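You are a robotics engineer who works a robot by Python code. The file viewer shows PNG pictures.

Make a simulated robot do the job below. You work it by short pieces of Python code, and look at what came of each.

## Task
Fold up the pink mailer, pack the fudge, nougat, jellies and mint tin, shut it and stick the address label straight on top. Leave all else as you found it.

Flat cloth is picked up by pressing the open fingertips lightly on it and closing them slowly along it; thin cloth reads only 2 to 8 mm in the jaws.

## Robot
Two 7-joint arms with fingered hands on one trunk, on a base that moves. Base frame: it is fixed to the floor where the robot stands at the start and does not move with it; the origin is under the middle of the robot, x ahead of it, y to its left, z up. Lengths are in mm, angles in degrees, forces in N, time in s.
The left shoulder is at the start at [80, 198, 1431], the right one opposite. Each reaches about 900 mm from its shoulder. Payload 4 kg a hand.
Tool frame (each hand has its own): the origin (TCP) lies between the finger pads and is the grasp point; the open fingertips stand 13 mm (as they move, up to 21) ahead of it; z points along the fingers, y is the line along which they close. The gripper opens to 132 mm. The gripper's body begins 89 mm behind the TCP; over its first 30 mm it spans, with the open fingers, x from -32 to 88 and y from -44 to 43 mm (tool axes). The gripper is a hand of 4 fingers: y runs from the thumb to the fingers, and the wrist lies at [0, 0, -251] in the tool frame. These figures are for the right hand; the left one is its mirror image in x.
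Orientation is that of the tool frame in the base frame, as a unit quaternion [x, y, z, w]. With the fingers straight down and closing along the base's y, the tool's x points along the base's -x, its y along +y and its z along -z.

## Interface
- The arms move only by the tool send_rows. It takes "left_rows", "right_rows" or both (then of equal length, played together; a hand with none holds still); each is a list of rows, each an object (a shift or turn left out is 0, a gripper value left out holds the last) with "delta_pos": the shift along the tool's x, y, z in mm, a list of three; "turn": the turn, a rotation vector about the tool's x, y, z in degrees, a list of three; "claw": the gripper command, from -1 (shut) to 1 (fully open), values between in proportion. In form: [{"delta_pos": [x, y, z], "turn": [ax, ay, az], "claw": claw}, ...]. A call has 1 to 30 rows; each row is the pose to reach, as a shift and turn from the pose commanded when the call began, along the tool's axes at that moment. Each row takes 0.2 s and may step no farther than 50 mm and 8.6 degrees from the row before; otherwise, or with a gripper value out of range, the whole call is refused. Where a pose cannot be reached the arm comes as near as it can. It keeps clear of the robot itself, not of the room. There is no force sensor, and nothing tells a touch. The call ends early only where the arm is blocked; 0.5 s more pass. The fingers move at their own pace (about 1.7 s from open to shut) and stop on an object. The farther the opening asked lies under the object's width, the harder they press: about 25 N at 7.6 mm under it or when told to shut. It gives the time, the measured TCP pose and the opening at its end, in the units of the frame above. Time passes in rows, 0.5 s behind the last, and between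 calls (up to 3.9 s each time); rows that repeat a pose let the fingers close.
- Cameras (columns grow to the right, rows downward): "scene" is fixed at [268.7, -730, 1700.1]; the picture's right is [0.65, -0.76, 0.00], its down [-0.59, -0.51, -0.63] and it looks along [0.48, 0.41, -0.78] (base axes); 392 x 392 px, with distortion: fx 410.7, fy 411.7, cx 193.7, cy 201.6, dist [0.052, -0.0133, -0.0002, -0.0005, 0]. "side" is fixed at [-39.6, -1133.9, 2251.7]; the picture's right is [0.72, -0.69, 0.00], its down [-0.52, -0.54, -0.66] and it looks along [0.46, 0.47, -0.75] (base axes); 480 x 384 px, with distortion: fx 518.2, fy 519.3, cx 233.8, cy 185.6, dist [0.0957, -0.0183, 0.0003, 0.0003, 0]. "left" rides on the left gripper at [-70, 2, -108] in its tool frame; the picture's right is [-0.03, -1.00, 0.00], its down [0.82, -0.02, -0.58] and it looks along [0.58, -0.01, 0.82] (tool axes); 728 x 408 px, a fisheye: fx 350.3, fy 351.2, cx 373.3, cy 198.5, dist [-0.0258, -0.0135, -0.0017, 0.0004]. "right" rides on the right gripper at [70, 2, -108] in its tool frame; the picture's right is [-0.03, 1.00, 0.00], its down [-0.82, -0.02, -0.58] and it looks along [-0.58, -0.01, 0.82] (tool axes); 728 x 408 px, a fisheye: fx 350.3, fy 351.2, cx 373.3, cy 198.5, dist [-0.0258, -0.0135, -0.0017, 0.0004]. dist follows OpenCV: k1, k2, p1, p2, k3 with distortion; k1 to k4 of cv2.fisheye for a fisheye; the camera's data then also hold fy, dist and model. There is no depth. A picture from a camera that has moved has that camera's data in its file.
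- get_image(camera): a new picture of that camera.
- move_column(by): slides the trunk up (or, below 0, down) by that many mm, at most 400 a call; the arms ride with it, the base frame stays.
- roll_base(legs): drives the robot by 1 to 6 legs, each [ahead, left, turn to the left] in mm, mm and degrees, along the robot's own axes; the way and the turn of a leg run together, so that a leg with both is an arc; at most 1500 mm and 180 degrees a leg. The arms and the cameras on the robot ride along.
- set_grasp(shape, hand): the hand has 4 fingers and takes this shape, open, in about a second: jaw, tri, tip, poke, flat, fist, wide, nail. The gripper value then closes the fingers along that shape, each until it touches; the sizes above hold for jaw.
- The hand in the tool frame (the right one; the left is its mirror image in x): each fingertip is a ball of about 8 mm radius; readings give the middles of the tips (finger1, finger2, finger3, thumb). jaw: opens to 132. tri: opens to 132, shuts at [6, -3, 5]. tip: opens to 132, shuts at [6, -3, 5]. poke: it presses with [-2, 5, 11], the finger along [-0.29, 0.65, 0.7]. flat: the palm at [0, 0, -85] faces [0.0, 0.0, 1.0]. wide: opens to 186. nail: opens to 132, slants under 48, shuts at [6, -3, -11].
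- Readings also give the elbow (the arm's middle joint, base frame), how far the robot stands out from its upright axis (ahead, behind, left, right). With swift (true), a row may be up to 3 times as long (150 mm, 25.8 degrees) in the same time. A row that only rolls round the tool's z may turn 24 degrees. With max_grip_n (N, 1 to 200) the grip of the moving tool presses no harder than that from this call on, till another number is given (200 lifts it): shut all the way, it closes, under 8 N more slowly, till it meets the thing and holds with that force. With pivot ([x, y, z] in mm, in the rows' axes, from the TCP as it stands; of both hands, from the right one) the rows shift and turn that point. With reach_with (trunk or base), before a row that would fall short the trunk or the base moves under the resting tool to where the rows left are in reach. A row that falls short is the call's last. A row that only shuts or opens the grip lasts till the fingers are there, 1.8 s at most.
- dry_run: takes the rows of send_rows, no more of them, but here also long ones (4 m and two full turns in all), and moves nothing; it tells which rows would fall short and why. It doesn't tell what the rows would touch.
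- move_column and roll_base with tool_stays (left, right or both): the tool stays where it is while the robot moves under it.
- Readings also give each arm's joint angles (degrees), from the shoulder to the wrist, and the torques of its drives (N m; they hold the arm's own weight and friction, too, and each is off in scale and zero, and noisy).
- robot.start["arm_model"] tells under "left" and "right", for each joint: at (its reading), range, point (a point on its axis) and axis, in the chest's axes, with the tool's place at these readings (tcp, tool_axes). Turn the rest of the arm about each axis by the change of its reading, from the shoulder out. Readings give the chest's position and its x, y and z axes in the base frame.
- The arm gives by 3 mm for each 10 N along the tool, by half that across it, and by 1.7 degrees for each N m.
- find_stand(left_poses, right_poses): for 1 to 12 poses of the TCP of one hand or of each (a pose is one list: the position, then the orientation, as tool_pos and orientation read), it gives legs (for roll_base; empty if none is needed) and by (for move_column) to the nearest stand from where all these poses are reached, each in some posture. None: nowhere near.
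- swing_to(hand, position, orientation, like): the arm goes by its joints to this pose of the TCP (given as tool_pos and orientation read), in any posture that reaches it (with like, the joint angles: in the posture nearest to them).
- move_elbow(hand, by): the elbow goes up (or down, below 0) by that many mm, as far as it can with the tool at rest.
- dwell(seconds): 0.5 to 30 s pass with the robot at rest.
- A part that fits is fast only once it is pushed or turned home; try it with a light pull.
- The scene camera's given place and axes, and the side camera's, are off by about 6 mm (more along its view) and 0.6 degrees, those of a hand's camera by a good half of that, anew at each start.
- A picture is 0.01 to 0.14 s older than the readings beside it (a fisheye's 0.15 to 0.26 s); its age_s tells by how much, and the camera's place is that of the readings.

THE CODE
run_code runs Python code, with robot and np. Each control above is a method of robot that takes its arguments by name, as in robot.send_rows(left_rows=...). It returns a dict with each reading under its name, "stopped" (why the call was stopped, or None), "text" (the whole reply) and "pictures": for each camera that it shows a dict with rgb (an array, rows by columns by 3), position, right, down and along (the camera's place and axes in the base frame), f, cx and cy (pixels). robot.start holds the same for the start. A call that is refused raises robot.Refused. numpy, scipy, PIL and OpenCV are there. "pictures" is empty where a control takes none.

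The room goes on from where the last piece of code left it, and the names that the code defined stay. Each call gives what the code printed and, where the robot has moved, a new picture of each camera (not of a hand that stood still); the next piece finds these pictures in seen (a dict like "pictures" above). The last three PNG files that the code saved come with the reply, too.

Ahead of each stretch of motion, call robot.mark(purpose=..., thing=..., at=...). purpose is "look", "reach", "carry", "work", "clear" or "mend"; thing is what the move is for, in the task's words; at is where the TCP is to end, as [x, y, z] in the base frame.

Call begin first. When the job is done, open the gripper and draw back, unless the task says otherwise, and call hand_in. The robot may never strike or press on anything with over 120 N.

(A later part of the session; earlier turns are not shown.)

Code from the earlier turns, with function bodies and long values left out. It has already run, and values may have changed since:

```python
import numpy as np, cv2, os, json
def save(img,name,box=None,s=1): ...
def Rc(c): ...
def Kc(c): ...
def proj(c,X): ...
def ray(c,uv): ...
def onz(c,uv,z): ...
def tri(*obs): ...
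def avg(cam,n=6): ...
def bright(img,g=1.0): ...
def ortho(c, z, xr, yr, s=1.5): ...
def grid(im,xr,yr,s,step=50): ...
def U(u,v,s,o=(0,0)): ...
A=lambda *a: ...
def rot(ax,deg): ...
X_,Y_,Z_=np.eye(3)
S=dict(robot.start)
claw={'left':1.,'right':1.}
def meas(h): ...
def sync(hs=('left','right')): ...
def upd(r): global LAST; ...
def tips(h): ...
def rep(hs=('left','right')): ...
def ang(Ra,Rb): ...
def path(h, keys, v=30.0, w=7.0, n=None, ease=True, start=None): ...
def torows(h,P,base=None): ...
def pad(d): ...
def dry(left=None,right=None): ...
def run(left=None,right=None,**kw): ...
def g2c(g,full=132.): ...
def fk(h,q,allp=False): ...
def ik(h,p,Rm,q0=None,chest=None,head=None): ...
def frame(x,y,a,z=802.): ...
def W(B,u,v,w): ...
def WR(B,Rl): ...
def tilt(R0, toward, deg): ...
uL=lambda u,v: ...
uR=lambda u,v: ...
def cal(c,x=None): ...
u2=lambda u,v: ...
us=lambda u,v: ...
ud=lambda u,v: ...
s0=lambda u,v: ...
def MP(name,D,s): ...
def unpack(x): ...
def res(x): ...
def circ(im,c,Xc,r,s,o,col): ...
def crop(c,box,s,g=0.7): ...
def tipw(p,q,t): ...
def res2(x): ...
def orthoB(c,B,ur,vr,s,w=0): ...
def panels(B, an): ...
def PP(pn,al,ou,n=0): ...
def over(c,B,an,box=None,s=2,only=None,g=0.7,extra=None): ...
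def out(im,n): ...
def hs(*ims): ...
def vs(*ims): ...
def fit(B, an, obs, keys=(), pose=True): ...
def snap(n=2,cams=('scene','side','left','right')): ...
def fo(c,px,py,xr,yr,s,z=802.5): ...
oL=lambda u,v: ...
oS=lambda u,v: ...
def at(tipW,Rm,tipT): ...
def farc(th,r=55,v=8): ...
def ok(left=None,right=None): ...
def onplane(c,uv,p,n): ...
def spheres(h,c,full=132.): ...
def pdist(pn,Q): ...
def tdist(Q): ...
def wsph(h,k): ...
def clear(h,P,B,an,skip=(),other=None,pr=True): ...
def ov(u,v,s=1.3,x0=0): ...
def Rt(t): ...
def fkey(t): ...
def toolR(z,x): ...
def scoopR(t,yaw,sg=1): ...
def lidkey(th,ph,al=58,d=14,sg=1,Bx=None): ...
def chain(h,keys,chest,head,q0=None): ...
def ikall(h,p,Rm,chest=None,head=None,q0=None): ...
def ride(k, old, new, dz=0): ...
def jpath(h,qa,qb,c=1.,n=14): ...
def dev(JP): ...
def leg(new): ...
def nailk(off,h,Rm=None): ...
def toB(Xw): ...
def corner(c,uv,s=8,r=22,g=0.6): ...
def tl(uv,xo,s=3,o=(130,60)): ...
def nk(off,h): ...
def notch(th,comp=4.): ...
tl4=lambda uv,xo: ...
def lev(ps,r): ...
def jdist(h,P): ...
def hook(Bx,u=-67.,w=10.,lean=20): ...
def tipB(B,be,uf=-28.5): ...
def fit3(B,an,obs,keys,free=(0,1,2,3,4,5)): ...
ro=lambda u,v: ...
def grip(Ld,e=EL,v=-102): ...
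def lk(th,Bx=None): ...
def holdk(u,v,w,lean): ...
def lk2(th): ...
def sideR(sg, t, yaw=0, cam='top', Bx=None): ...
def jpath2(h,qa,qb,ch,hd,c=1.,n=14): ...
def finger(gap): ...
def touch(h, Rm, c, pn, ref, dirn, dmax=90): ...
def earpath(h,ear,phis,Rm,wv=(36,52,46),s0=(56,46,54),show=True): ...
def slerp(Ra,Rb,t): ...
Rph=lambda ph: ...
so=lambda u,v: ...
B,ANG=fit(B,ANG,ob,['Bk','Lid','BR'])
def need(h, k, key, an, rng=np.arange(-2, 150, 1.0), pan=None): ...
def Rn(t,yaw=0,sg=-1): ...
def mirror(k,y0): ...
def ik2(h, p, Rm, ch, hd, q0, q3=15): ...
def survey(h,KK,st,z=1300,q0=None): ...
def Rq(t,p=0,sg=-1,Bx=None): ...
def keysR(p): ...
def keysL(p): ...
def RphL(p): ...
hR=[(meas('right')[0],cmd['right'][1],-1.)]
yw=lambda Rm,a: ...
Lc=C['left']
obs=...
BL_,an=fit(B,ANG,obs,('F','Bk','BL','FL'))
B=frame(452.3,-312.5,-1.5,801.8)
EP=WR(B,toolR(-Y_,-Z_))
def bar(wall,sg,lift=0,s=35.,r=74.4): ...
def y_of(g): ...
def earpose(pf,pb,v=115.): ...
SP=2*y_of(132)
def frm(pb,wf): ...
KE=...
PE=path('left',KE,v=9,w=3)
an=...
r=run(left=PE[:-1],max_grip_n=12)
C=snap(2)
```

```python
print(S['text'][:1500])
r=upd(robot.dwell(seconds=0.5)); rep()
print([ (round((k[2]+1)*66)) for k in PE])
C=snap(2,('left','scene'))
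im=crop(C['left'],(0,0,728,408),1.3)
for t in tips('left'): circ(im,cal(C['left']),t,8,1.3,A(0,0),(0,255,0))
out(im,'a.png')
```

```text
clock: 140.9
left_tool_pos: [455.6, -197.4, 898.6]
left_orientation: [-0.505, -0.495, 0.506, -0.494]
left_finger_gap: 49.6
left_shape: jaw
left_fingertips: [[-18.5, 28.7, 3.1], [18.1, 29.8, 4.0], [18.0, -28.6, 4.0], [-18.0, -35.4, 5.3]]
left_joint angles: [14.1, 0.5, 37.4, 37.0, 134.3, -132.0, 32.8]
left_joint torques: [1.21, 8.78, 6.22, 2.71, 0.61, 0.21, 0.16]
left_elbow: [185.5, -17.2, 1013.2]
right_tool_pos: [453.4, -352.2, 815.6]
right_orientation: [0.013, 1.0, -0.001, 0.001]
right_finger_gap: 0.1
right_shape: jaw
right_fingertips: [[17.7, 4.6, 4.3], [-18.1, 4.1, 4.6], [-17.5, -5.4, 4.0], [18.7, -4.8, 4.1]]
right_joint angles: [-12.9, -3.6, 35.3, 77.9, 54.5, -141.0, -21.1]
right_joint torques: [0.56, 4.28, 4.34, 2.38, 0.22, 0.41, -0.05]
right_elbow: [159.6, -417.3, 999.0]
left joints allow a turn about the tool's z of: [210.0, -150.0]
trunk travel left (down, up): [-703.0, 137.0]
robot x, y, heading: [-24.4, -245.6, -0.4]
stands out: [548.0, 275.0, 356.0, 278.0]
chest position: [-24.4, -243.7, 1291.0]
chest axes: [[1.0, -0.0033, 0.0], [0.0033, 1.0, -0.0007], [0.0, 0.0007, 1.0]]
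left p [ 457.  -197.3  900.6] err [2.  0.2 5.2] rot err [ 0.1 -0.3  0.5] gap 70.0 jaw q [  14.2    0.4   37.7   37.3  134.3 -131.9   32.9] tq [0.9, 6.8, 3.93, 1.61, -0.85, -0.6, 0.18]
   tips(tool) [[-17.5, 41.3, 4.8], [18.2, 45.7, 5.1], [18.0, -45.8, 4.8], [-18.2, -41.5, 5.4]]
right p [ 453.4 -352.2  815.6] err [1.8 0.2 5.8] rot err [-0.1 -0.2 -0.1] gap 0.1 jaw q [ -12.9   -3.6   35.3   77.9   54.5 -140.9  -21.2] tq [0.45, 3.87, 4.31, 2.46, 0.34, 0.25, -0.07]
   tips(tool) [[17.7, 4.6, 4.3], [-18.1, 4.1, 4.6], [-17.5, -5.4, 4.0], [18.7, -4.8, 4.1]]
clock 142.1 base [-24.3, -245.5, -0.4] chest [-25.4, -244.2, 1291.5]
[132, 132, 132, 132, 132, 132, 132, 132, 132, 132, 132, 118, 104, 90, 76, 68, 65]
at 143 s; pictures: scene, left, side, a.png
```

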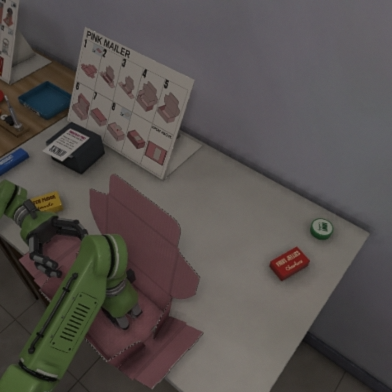

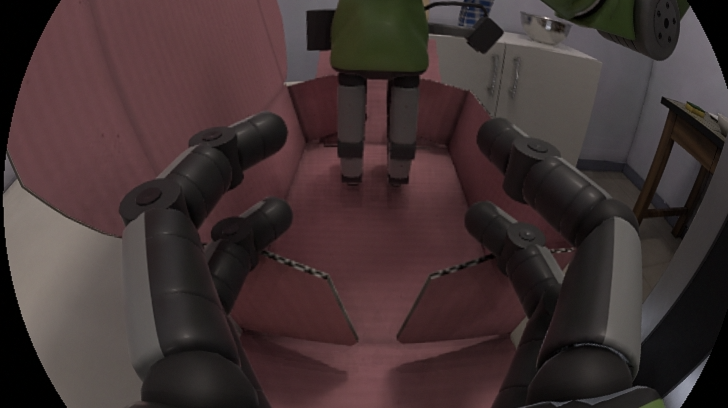

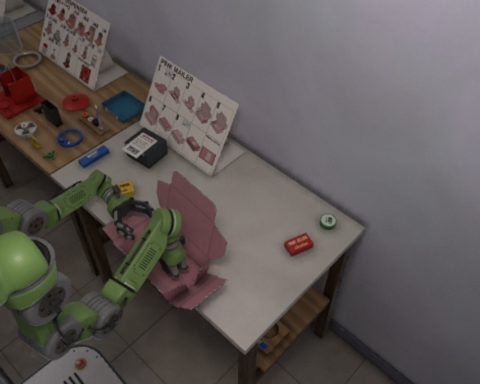

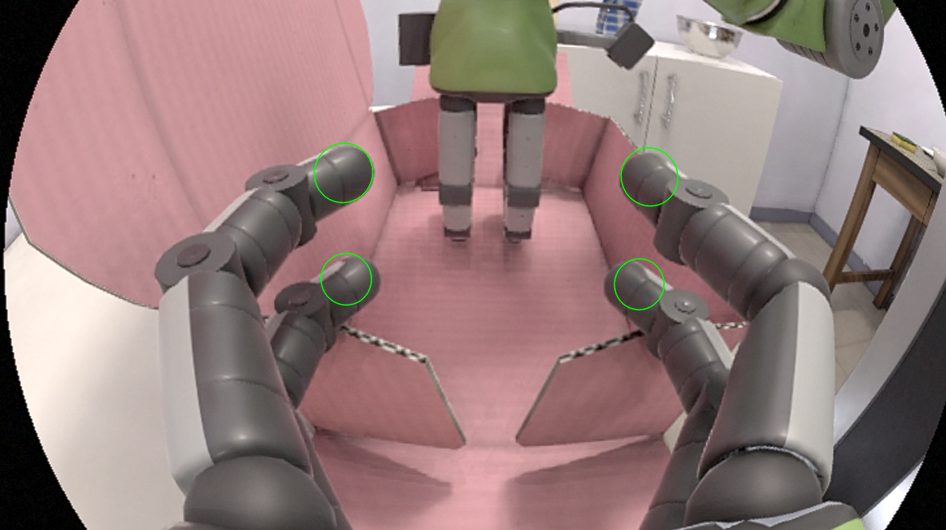

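```python
C=snap(2); Lc=C['left']
out(crop(Lc,(200,60,600,380),3.),'a.png')
print(robot.start['text'][:3000] if 'text' in robot.start else '')
```

```text
clock: 0.0
left_tool_pos: [458.6, -19.5, 972.0]
left_orientation: [0.0, 1.0, 0.0, -0.001]
left_finger_gap: 131.9
left_shape: jaw
left_fingertips: [[-17.6, 73.9, 5.0], [18.4, 74.3, 5.4], [18.0, -74.5, 4.8], [-16.9, -73.9, 4.9]]
left_joint angles: [-29.7, 10.0, 18.3, 85.5, 117.8, 150.5, -122.5]
left_joint torques: [1.19, 10.84, 6.93, 3.93, 0.21, -0.11, 0.11]
left_elbow: [202.1, 130.1, 1134.2]
right_tool_pos: [355.5, -291.1, 972.0]
right_orientation: [0.0, 1.0, 0.0, -0.001]
right_finger_gap: 132.0
right_shape: jaw
right_fingertips: [[17.6, 73.4, 5.0], [-17.8, 73.6, 4.2], [-18.6, -73.9, 5.1], [17.9, -74.4, 4.9]]
right_joint angles: [18.9, -41.6, 64.7, 84.9, 127.5, 138.0, 18.6]
right_joint torques: [0.75, 3.7, 9.42, 7.13, 0.14, 0.09, -0.11]
right_elbow: [68.6, -194.2, 1168.0]
trunk travel left (down, up): [-840.0, 0.0]
robot x, y, heading: [-2.2, -2.3, 0.2]
stands out: [554.0, 275.0, 289.0, 374.0]
chest position: [2.3, -1.0, 1429.5]
chest axes: [[1.0, 0.0, -0.0015], [0.0, 1.0, 0.0007], [0.0015, -0.0007, 1.0]]
at 143 s; pictures: a.png
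```

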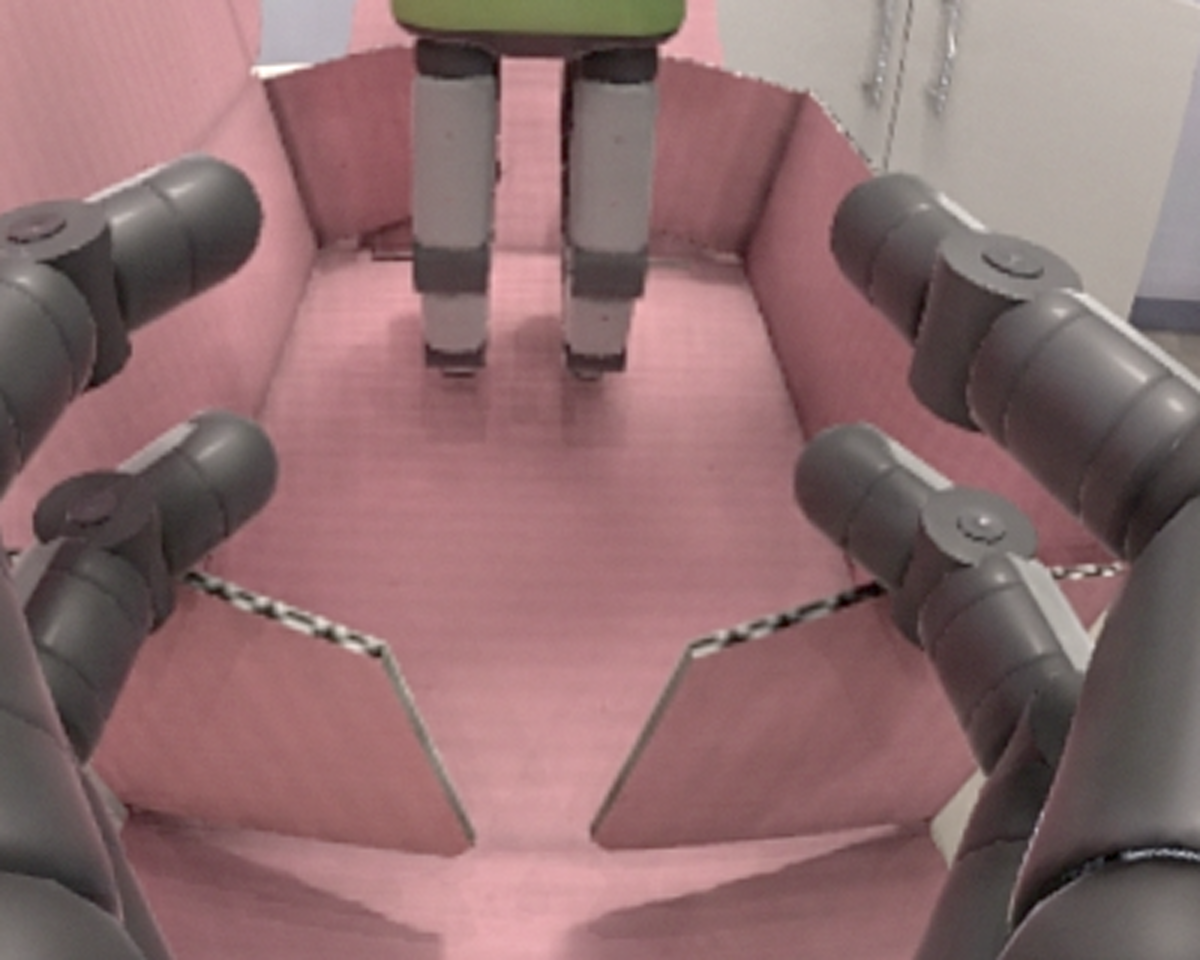

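```python
o3=lambda u,v: U(u,v,3.,(200,60))
obs=[(Lc,o3(386,645),'BL',53,72),(Lc,o3(475,835),'BL',6,72),(Lc,o3(690,648),'FL',53,72),(Lc,o3(590,830),'FL',6,72),(Lc,o3(255,78),'Bk',-115,71.5),(Lc,o3(810,92),'F',-115,70.5),(Lc,o3(318,250),'Bk',-115,0),(Lc,o3(744,260),'F',-115,0),(Lc,o3(128,808),'Bk',115,0),(Lc,o3(932,820),'F',115,0)]
_,an=fit(B,{**ANG,'F':78,'Bk':78},obs,('F','Bk','BL','FL'),pose=False)
B3,an3=fit(B,{**ANG,'F':78,'Bk':78},obs,('F','Bk','BL','FL'),pose=True)
ANG.update(an)
k=(meas('left')[0],meas('left')[1],g2c(68))
print(toB(k[0]),need('left',k,'Bk',ANG,np.arange(40,96,1.),('BL',)),need('left',k,'F',ANG,np.arange(55,96,1.),('FL',)))
out(over(Lc,B,ANG,(200,60,600,380),s=3),'b.png')
out(hs(over(C['scene'],B,ANG,(0,120,260,392),s=3),over(C['side'],B,ANG,(90,130,290,344),s=3)),'a.png')
```

```text
fit [ 452.3 -312.5   -1.5] {'F': 78.3, 'Bk': 76.2, 'BL': 78.3, 'FL': 80.2} res [1.2 2.3 1.5 2.6 1.  0.3 4.  4.  1.8 1.5]
fit [ 453.  -313.6   -1.4] {'F': 78.0, 'Bk': 76.7, 'BL': 77.9, 'FL': 79.3} res [1.3 1.7 1.8 2.4 1.2 0.9 3.6 3.3 0.4 0.8]
[  1.7 115.3  98.8] (np.float64(80.0), 'BL', 74, 45) (np.float64(81.0), 'FL', 74, 47)
at 143 s; pictures: b.png, a.png
```

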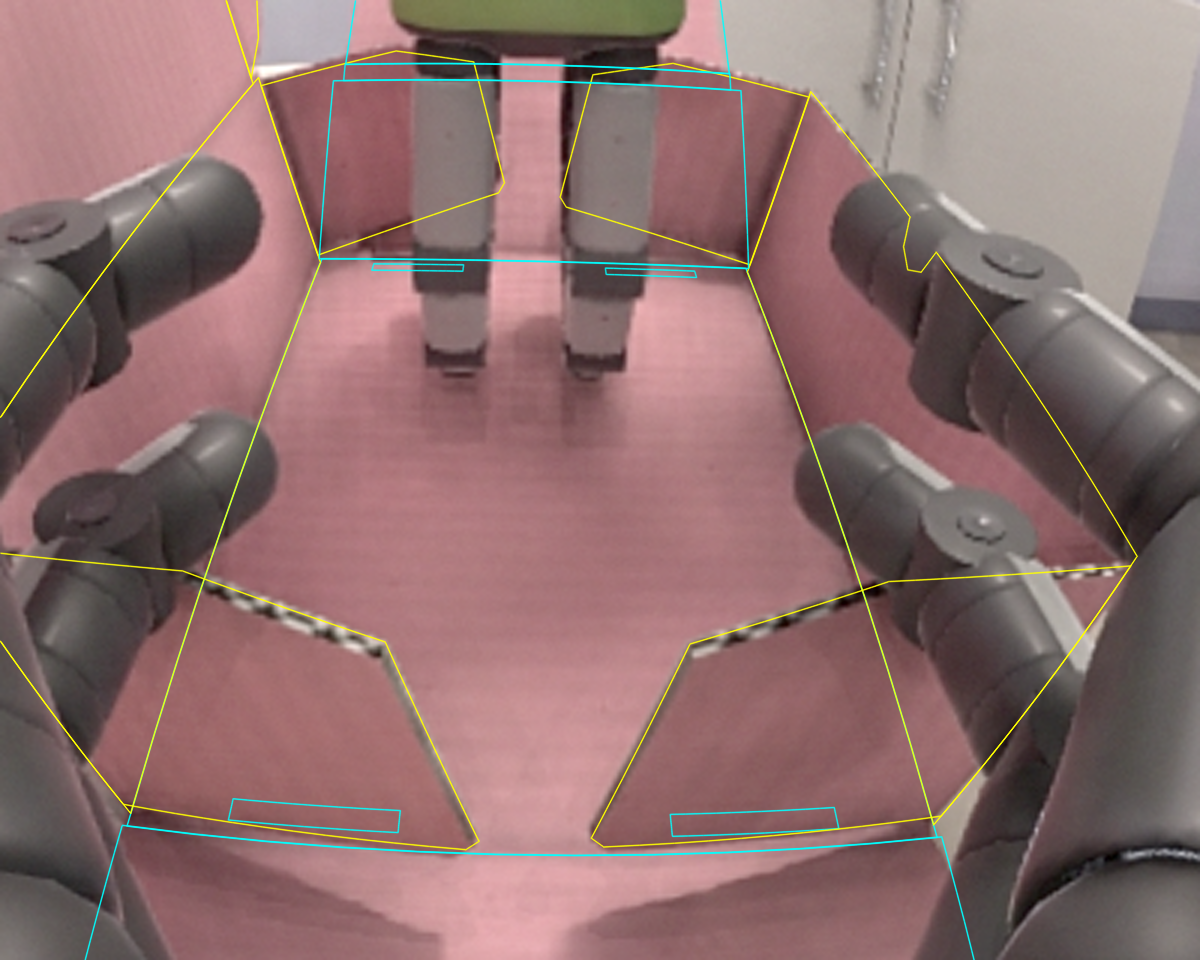

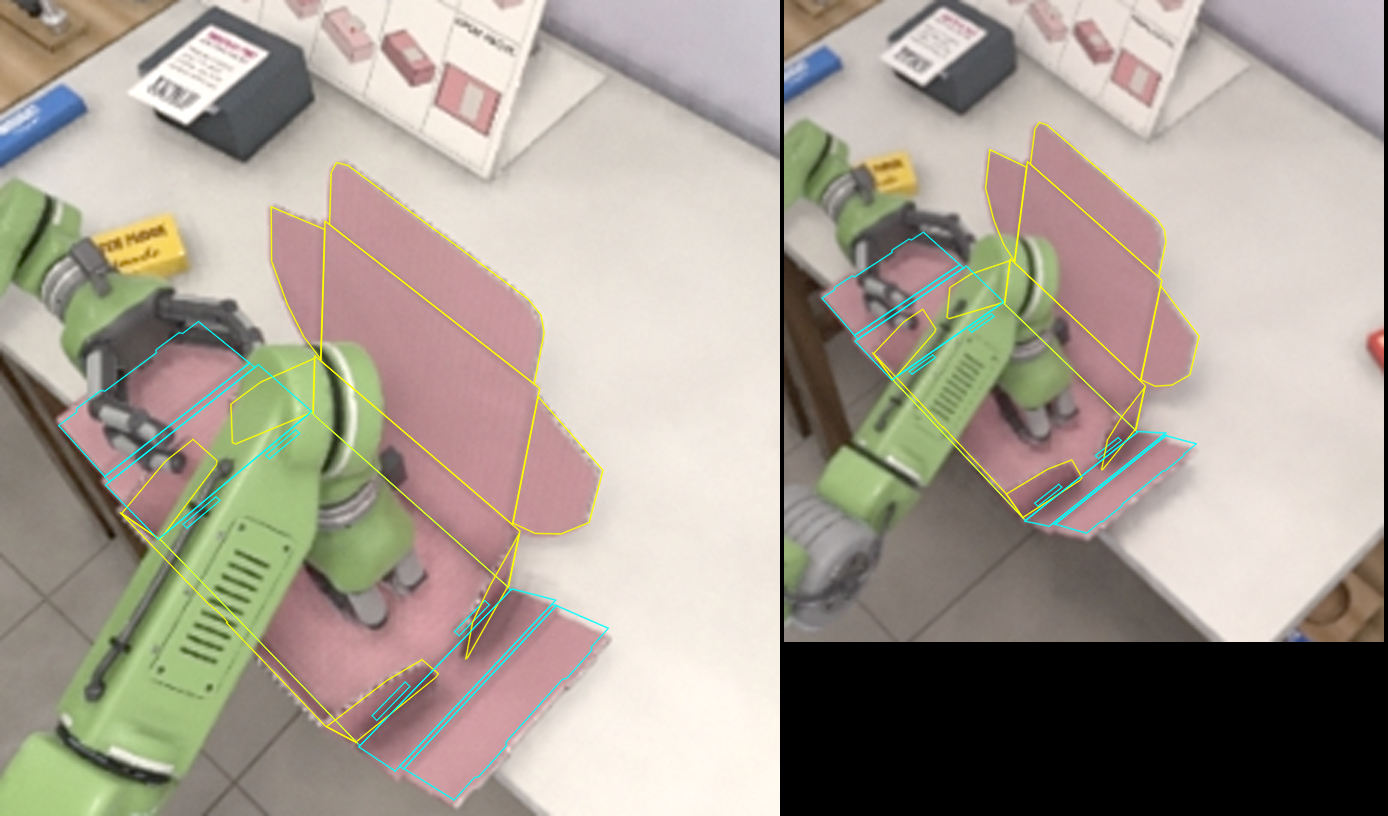

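```python
k=(W(B,0,115,90.5),EP,g2c(35))
robot.mark(purpose='work',thing="pink mailer's front and back walls",at=[float(x) for x in k[0]])
r=run(left=[(W(B,0,115,93),EP,k[2]),(W(B,0,115,91.5),EP,k[2]),k,k],max_grip_n=20); print(r); rep(('left',))
ANG.update(F=88,Bk=88)
C=snap(1); Lc=C['left']
out(over(Lc,B,ANG,(200,60,600,400),s=3),'b.png')
out(hs(over(C['scene'],B,ANG,(0,120,260,392),s=3),over(C['side'],B,ANG,(90,130,290,344),s=3)),'a.png')
```

```text
True
left p [ 457.1 -197.2  895.5] err [1.8 0.3 3.2] rot err [-0.1  0.   0.2] gap 31.2 jaw q [  14.1    1.1   36.7   36.5  134.2 -131.9   32. ] tq [1.22, 8.02, 5.65, 2.59, -0.19, 0.1, 0.24]
   tips(tool) [[-18.4, 22.5, 3.8], [17.9, 19.9, 3.8], [18.3, -23.5, 4.9], [-18.2, -24.1, 6.0]]
clock 143.8 base [-24.4, -245.6, -0.4] chest [-25.3, -244.3, 1291.6]
at 145 s; pictures: scene, left, side, b.png, a.png
```

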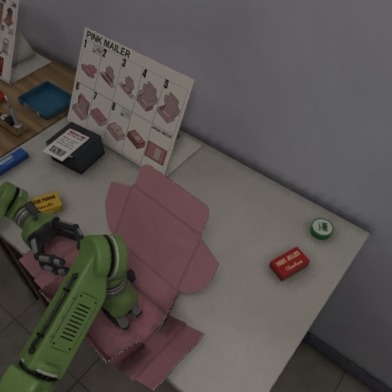

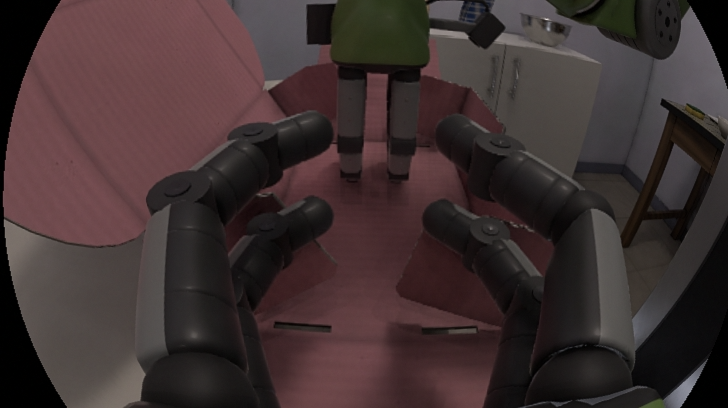

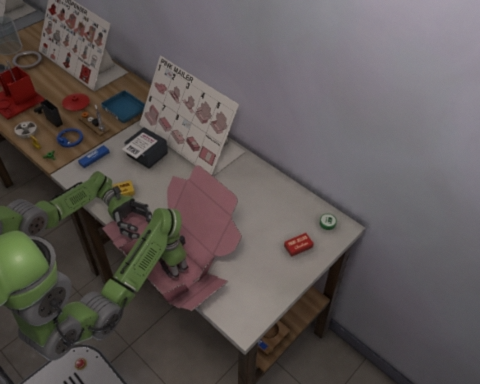

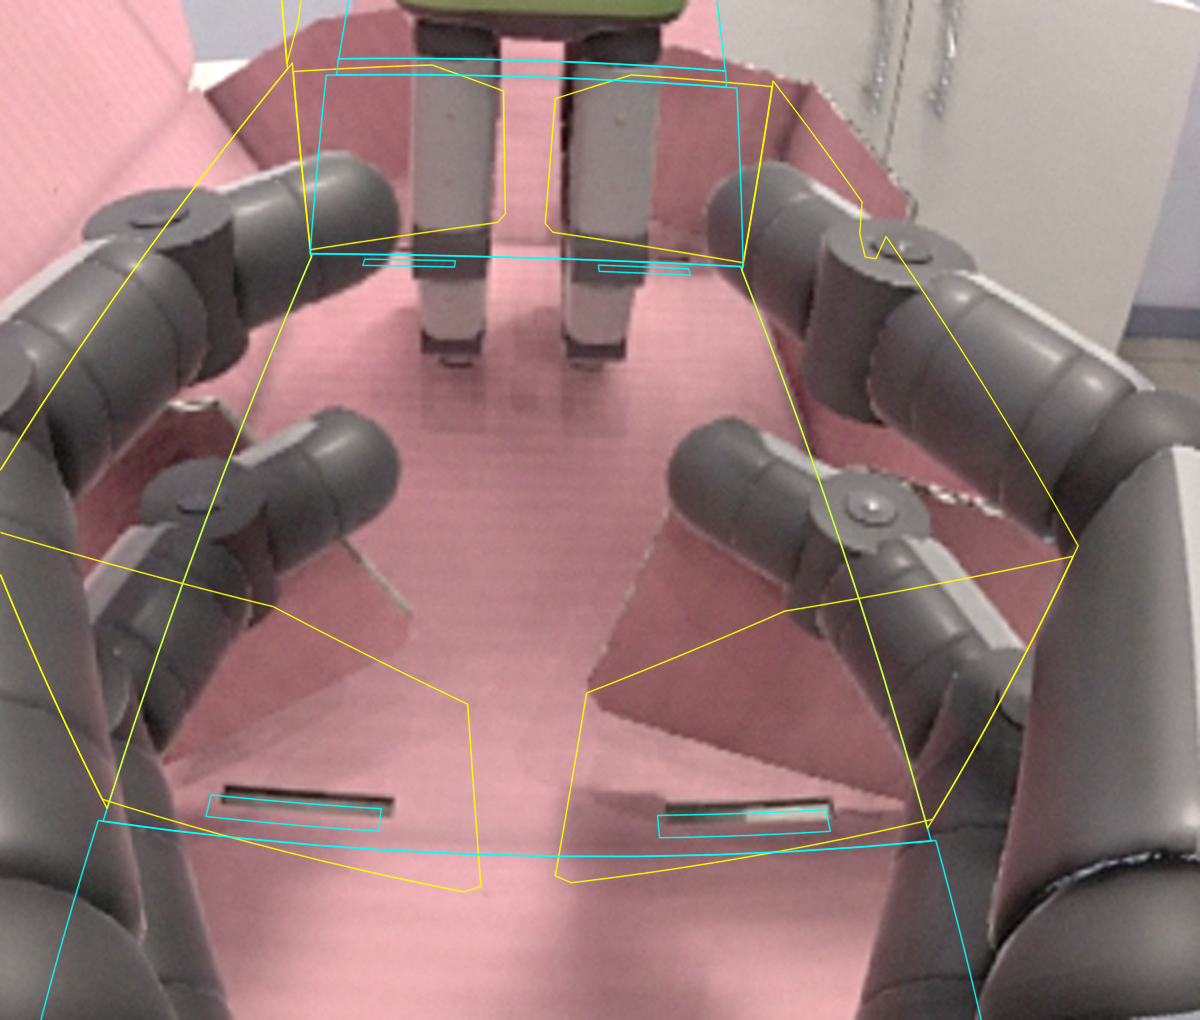

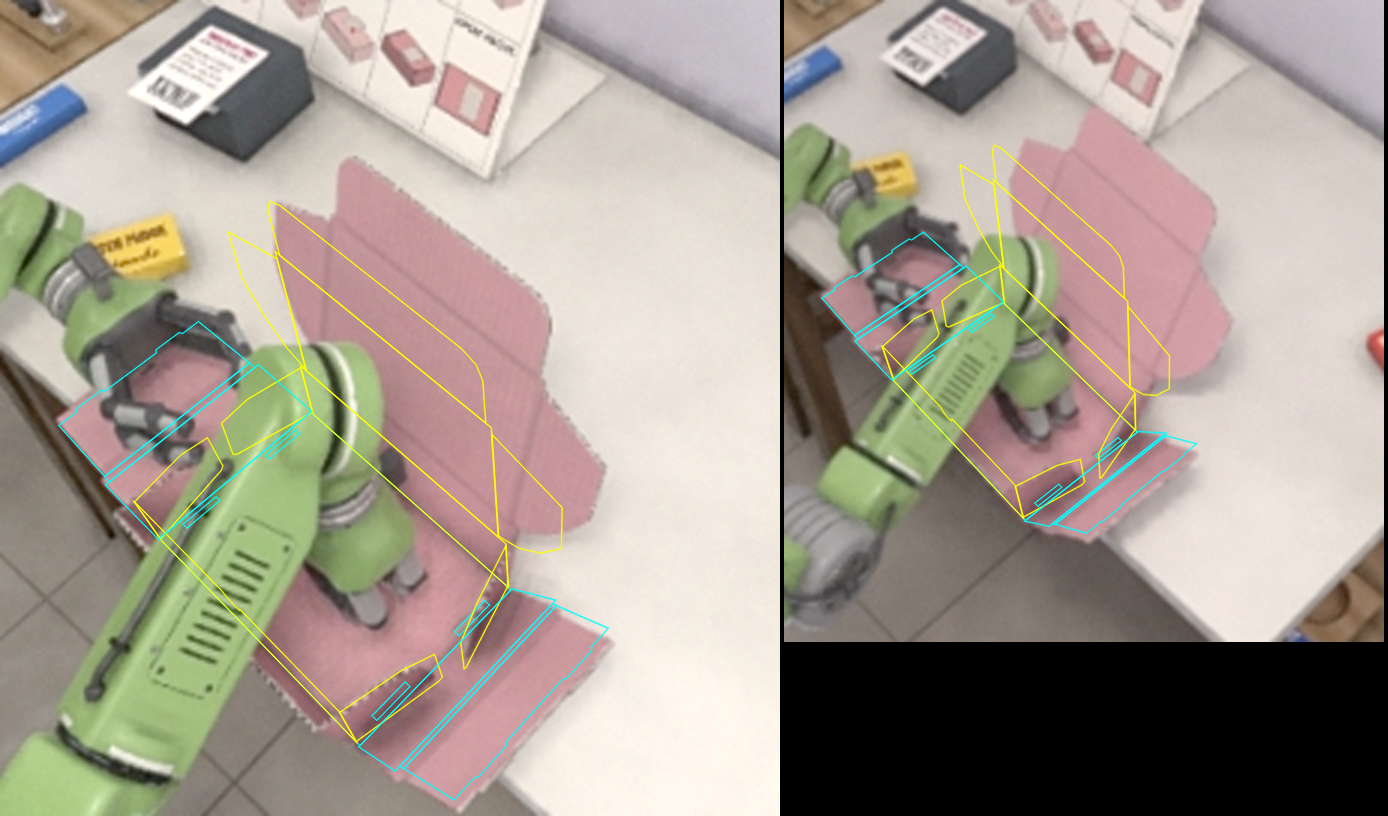

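```python
C=snap(2); Lc=C['left']
o3=lambda u,v: U(u,v,3.,(200,60))
obs=[(Lc,o3(215,400),'BL',53,72),(Lc,o3(412,612),'BL',6,72),(Lc,o3(588,688),'FL',6,72),(Lc,o3(195,88),'Bk',-115,71.5),(Lc,o3(808,85),'F',-115,70.5),(Lc,o3(222,793),'base',111.5,57),(Lc,o3(394,806),'base',111.5,25),(Lc,o3(665,812),'base',111.5,-25),(Lc,o3(830,810),'base',111.5,-57)]
B3,an=fit(B,{**ANG,'F':76,'Bk':58,'BL':100,'FL':100},obs,('F','Bk','BL','FL'))
ANG.update(an); ANG['Lid']=-1
out(over(Lc,B3,ANG,s=1.5),'b.png')
out(hs(over(C['scene'],B,ANG,(0,120,260,392),s=3),over(C['side'],B,ANG,(90,130,290,344),s=3)),'a.png')
def EPt(t,yaw=0,roll=0): return WR(B,rot(Z_,yaw)@rot(Y_,roll)@(B[1].T@sideR(1,t,0,'top')))
q=np.array(S['left_joint angles'],float)
survey('left',[('t%d y%d v%d'%(t,y,v),W(B,u,v,w),EPt(t,y)) for t,y,u,v,w in[(75,-7,30,150,60),(75,-7,30,105,33),(75,-7,-8,105,33),(75,0,0,100,33),(80,-7,30,150,60),(80,0,0,100,33)]],(-24,-245,-0.4),1291,q)
```

```text
fit [ 450.7 -315.5   -1.3] {'F': 77.9, 'Bk': 57.2, 'BL': 98.0, 'FL': 102.9} res [1.2 1.  0.6 2.5 0.2 0.5 0.9 0.7 2. ]
   l t75 y-7 v150 [  15   21   15   42  124 -140   36] 
   l t75 y-7 v105 [  10   21   15   37  116 -128   25] 
   l t75 y-7 v105 [  11   12   15   52  120 -133   33] 
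   l t75 y0 v100 [  11    7   15   59  116 -123   31] 
   l t80 y-7 v150 [  16   25   15   33  127 -140   31] 
   l t80 y0 v100 [  12    9   15   52  120 -124   27]
at 145 s; pictures: b.png, a.png
```

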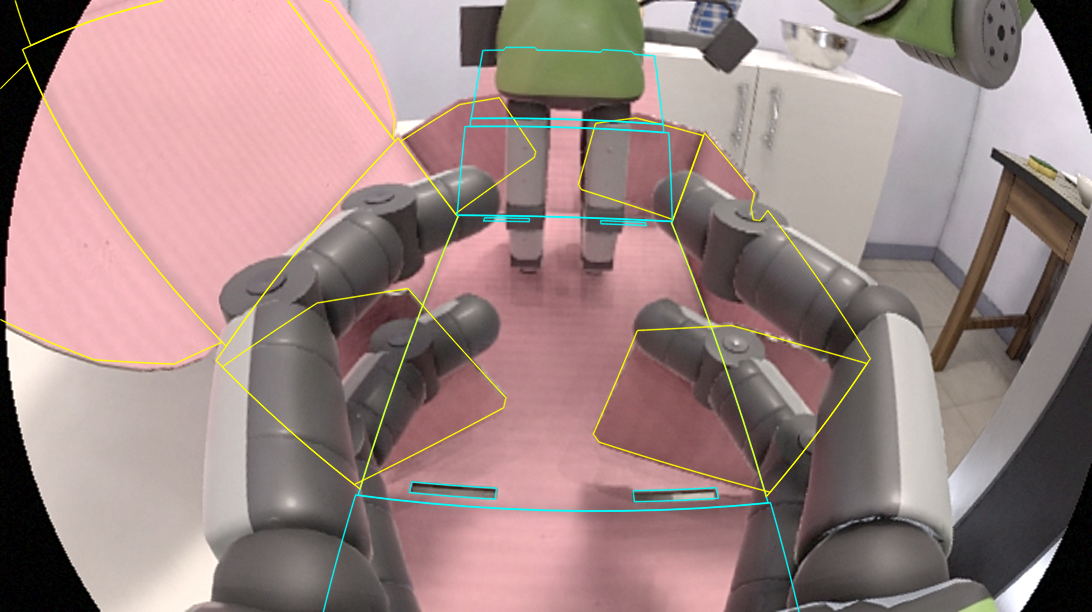

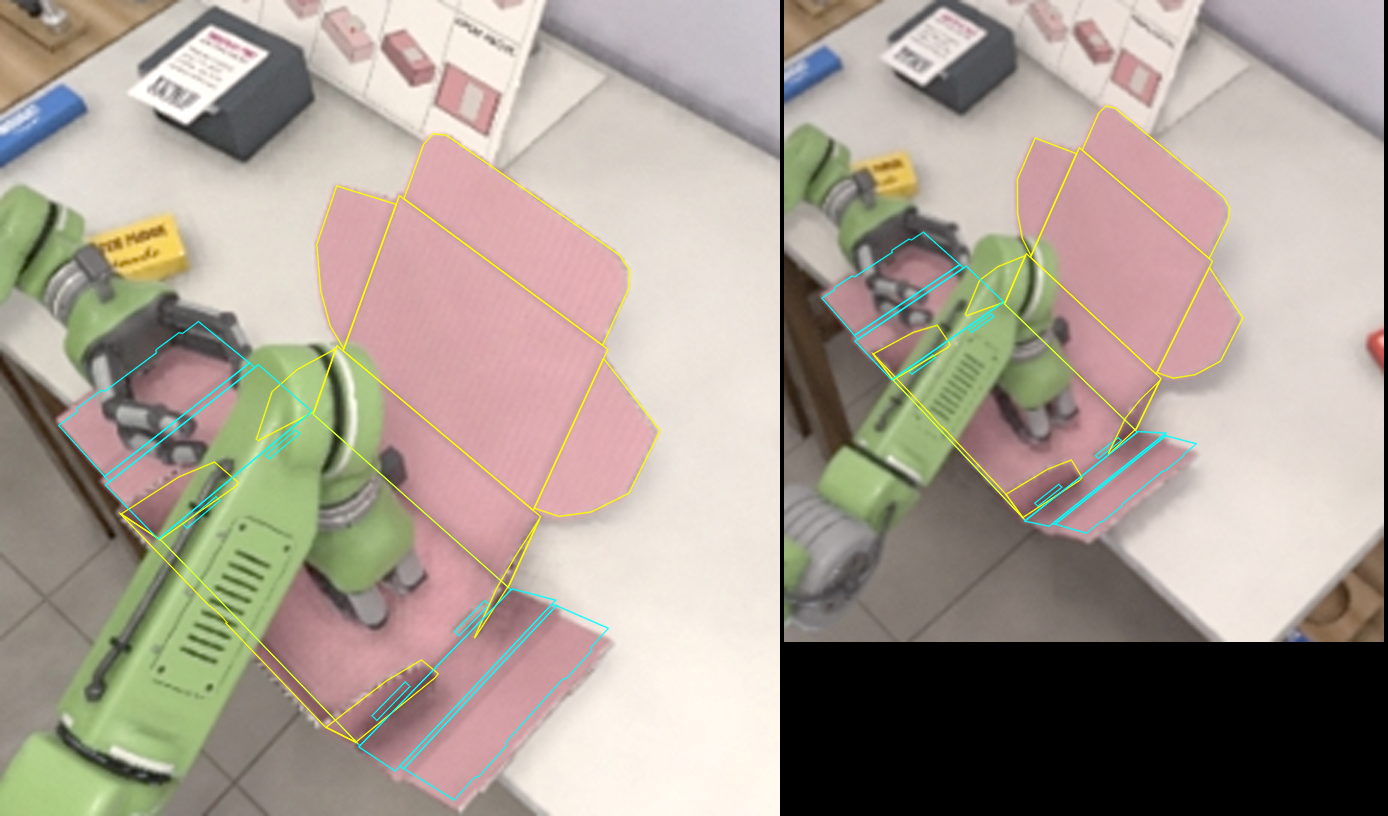

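```python
B=frame(451.2,-314.6,-1.4,801.8)
k=(W(B,28,170,52),EPt(75,-7),1.)
PL=path('left',[(W(B,4,150,86),slerp(EP,k[1],0.3),claw['left']),k],v=25)
an={**ANG,'BL':80,'FL':85}
clear('left',PL,B,an); print(ok(left=PL))
robot.mark(purpose='mend',thing="pink mailer's front and back walls",at=[float(x) for x in k[0]])
r=run(left=PL); 
r=upd(robot.set_grasp(shape='wide',hand='left')); claw['left']=1.; rep(('left',))
ANG.update(an)
C=snap(2); Lc=C['left']
im=over(Lc,B,ANG,s=1.5)
for t in tips('left'): circ(im,cal(Lc),t,8,1.5,A(0,0),(0,255,0))
out(im,'b.png')
out(hs(over(C['scene'],B,ANG,(0,120,260,392),s=3),over(C['side'],B,ANG,(70,130,290,344),s=3)),'a.png')
```

```text
left FL:-6 BL:4 BL:11 BL:16 BL:17 BL:19 BL:21 BL:22 BL:23 DL:22
every row is in reach
left p [ 483.1 -145.8  853.6] err [-0.2 -0.5 -0.2] rot err [-0.2 -0.2  0.2] gap 184.2 wide q [  17.3   19.6   26.    27.9  121.2 -139.9   30. ] tq [0.83, 12.21, 7.36, 3.29, 0.96, 0.46, 0.12]
   tips(tool) [[-17.9, 99.8, -11.4], [17.9, 100.6, -11.1], [17.6, -101.1, -12.0], [-19.5, -99.6, -14.1]]
clock 148.9 base [-24.4, -245.5, -0.4] chest [-22.3, -243.4, 1290.2]
at 149 s; pictures: scene, left, side, b.png, a.png
```

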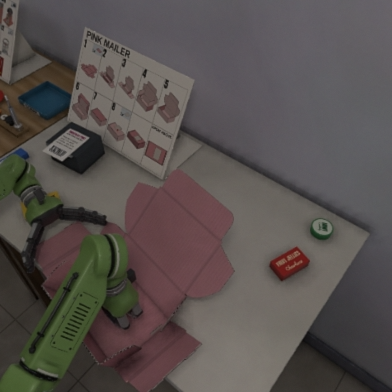

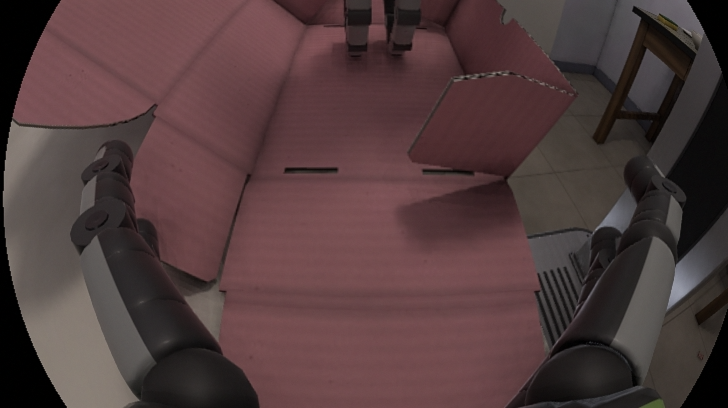

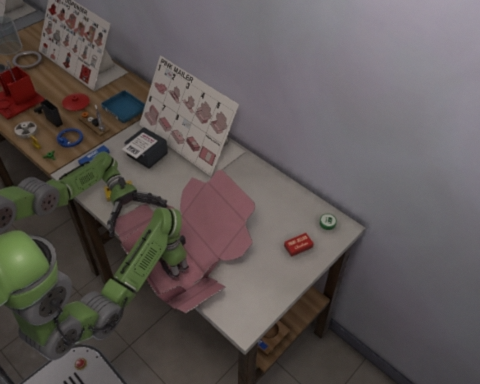

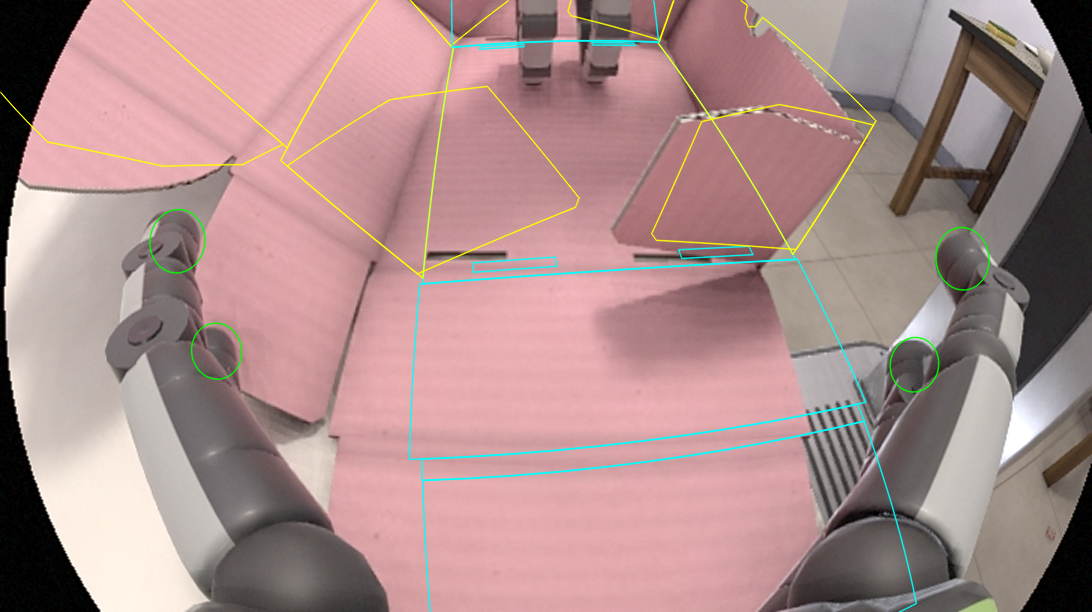

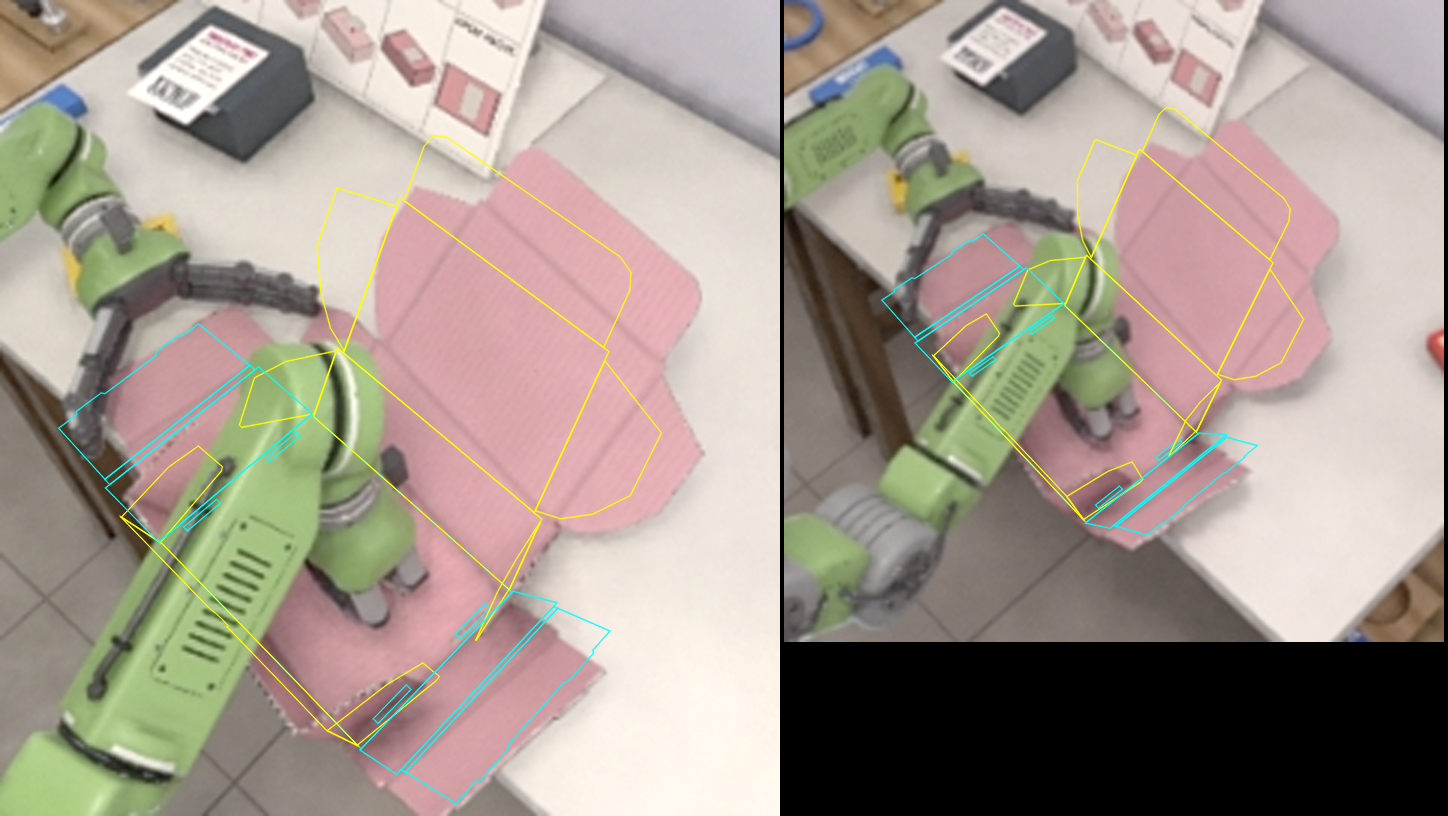

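```python
sc=C['scene']; R_=C['right']
o15=lambda u,v: ov(u,v,1.5)
out(crop(R_,(0,0,728,408),1.5),'c.png')
obs=[(Lc,o15(428,256),'base',111.5,57),(Lc,o15(507,256),'base',111.5,25),(Lc,o15(634,258),'base',111.5,-25),(Lc,o15(712,261),'base',111.5,-57),(Lc,o15(332,436),'SL',77.5,71),(Lc,o15(806,436),'SL',-77.5,71),
(Lc,o15(323,422),'BL',6,72),(Lc,o15(233,172),'BL',68.5,0),(Lc,o15(680,118),'FL',53,72),(Lc,o15(613,232),'FL',6,72),(Lc,o15(862,141),'F',115,70.5),
(sc,U(703,452,3,(0,120)),'DR',121,61.5),(sc,U(416,187,3,(0,120)),'DL',121,61.5),(sc,U(294,733,3,(0,120)),'F',-115,70.5),(sc,U(556,524,3,(0,120)),'Bk',-115,71.5),(sc,U(605,673,3,(0,120)),'IR',71,69),(sc,U(380,787,3,(0,120)),'SR',-77.5,71),(sc,U(238,308,3,(0,120)),'IL',71,69)]
B,an=fit(frame(452,-316,-8,801.8),{**ANG,'BL':5,'Bk':45,'SR':42},obs,('F','Bk','BL','FL','SR','Lid')); ANG.update(an)
out(over(Lc,B,ANG,s=1.5),'b.png')
out(hs(over(C['scene'],B,ANG,(0,120,260,392),s=3),over(C['side'],B,ANG,(70,130,290,344),s=3)),'a.png')
print(toB(meas('left')[0]),[np.round(toB(t)) for t in tips('left')],toB(meas('right')[0]))
```

```text
fit [ 458.1 -314.6   -7.6] {'F': 70.4, 'Bk': 46.5, 'BL': 2.0, 'FL': 79.2, 'SR': 42.9, 'Lid': -6.4} res [2.1 1.9 1.7 1.  1.7 3.2 2.2 2.9 0.5 1.2 2.8 0.3 0.2 1.7 2.1 1.4 0.9 1.2]
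[  2.5 170.6  51.8] [array([102., 176.,  72.]), array([103., 185.,  38.]), array([-98., 188.,  38.]), array([-97., 180.,  74.])] [  1.8 -38.7  14.5]
at 149 s; pictures: c.png, b.png, a.png
```

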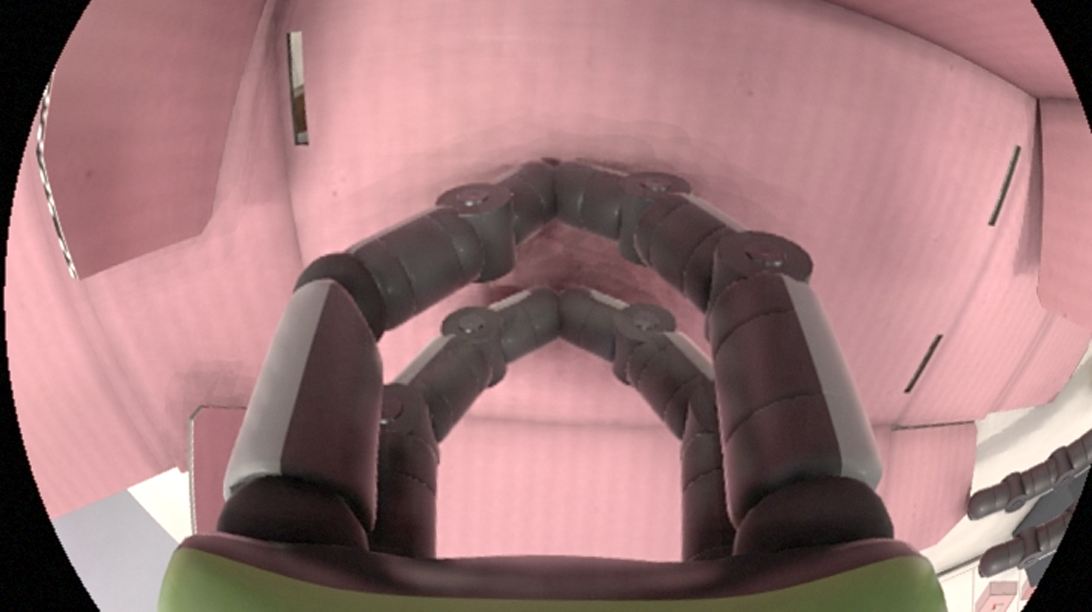

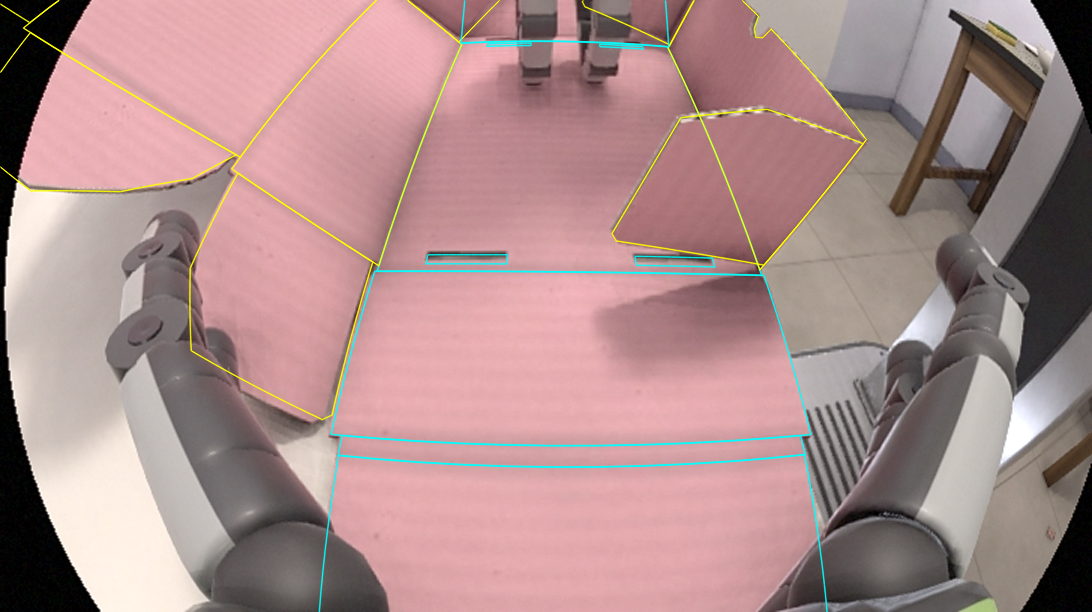

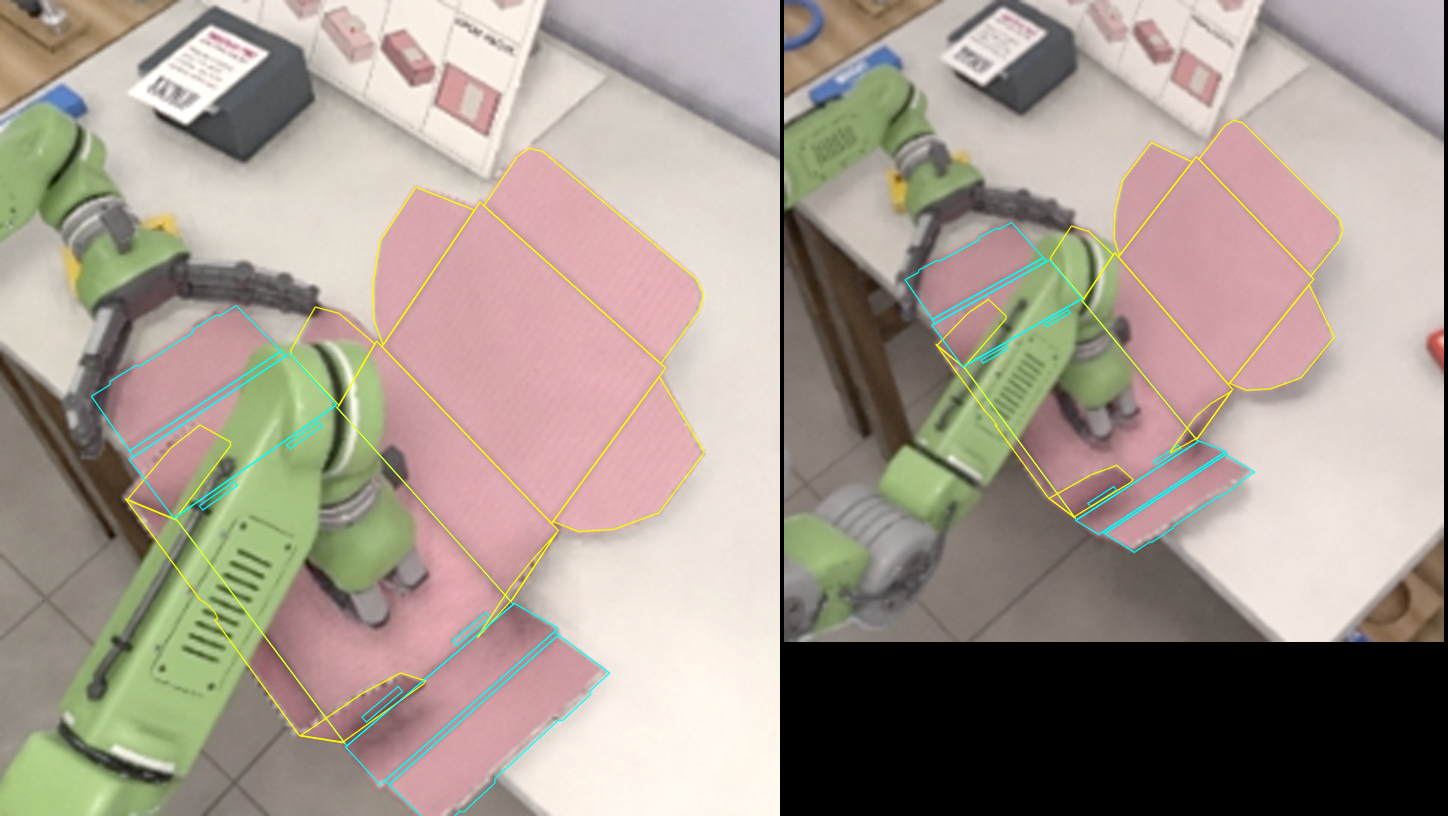

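```python
p,Rm=meas('left'); cc=cal(Lc)
for nm,uv,x in[('pip',o15(147,331),-29),('dip',o15(152,251),-27.5),('dipF',o15(1005,282),-27.5)]:
    Xw=onplane(cc,uv,p+Rm[:,0]*x,Rm[:,0]); print(nm,np.round(Rm.T@(Xw-p),1))
```

```text
pip [-29.   63.8 -60.4]
dip [-27.5  85.9 -33.6]
dipF [-27.5 -90.3 -38.2]
at 149 s; pictures: none, as the robot has not moved
```

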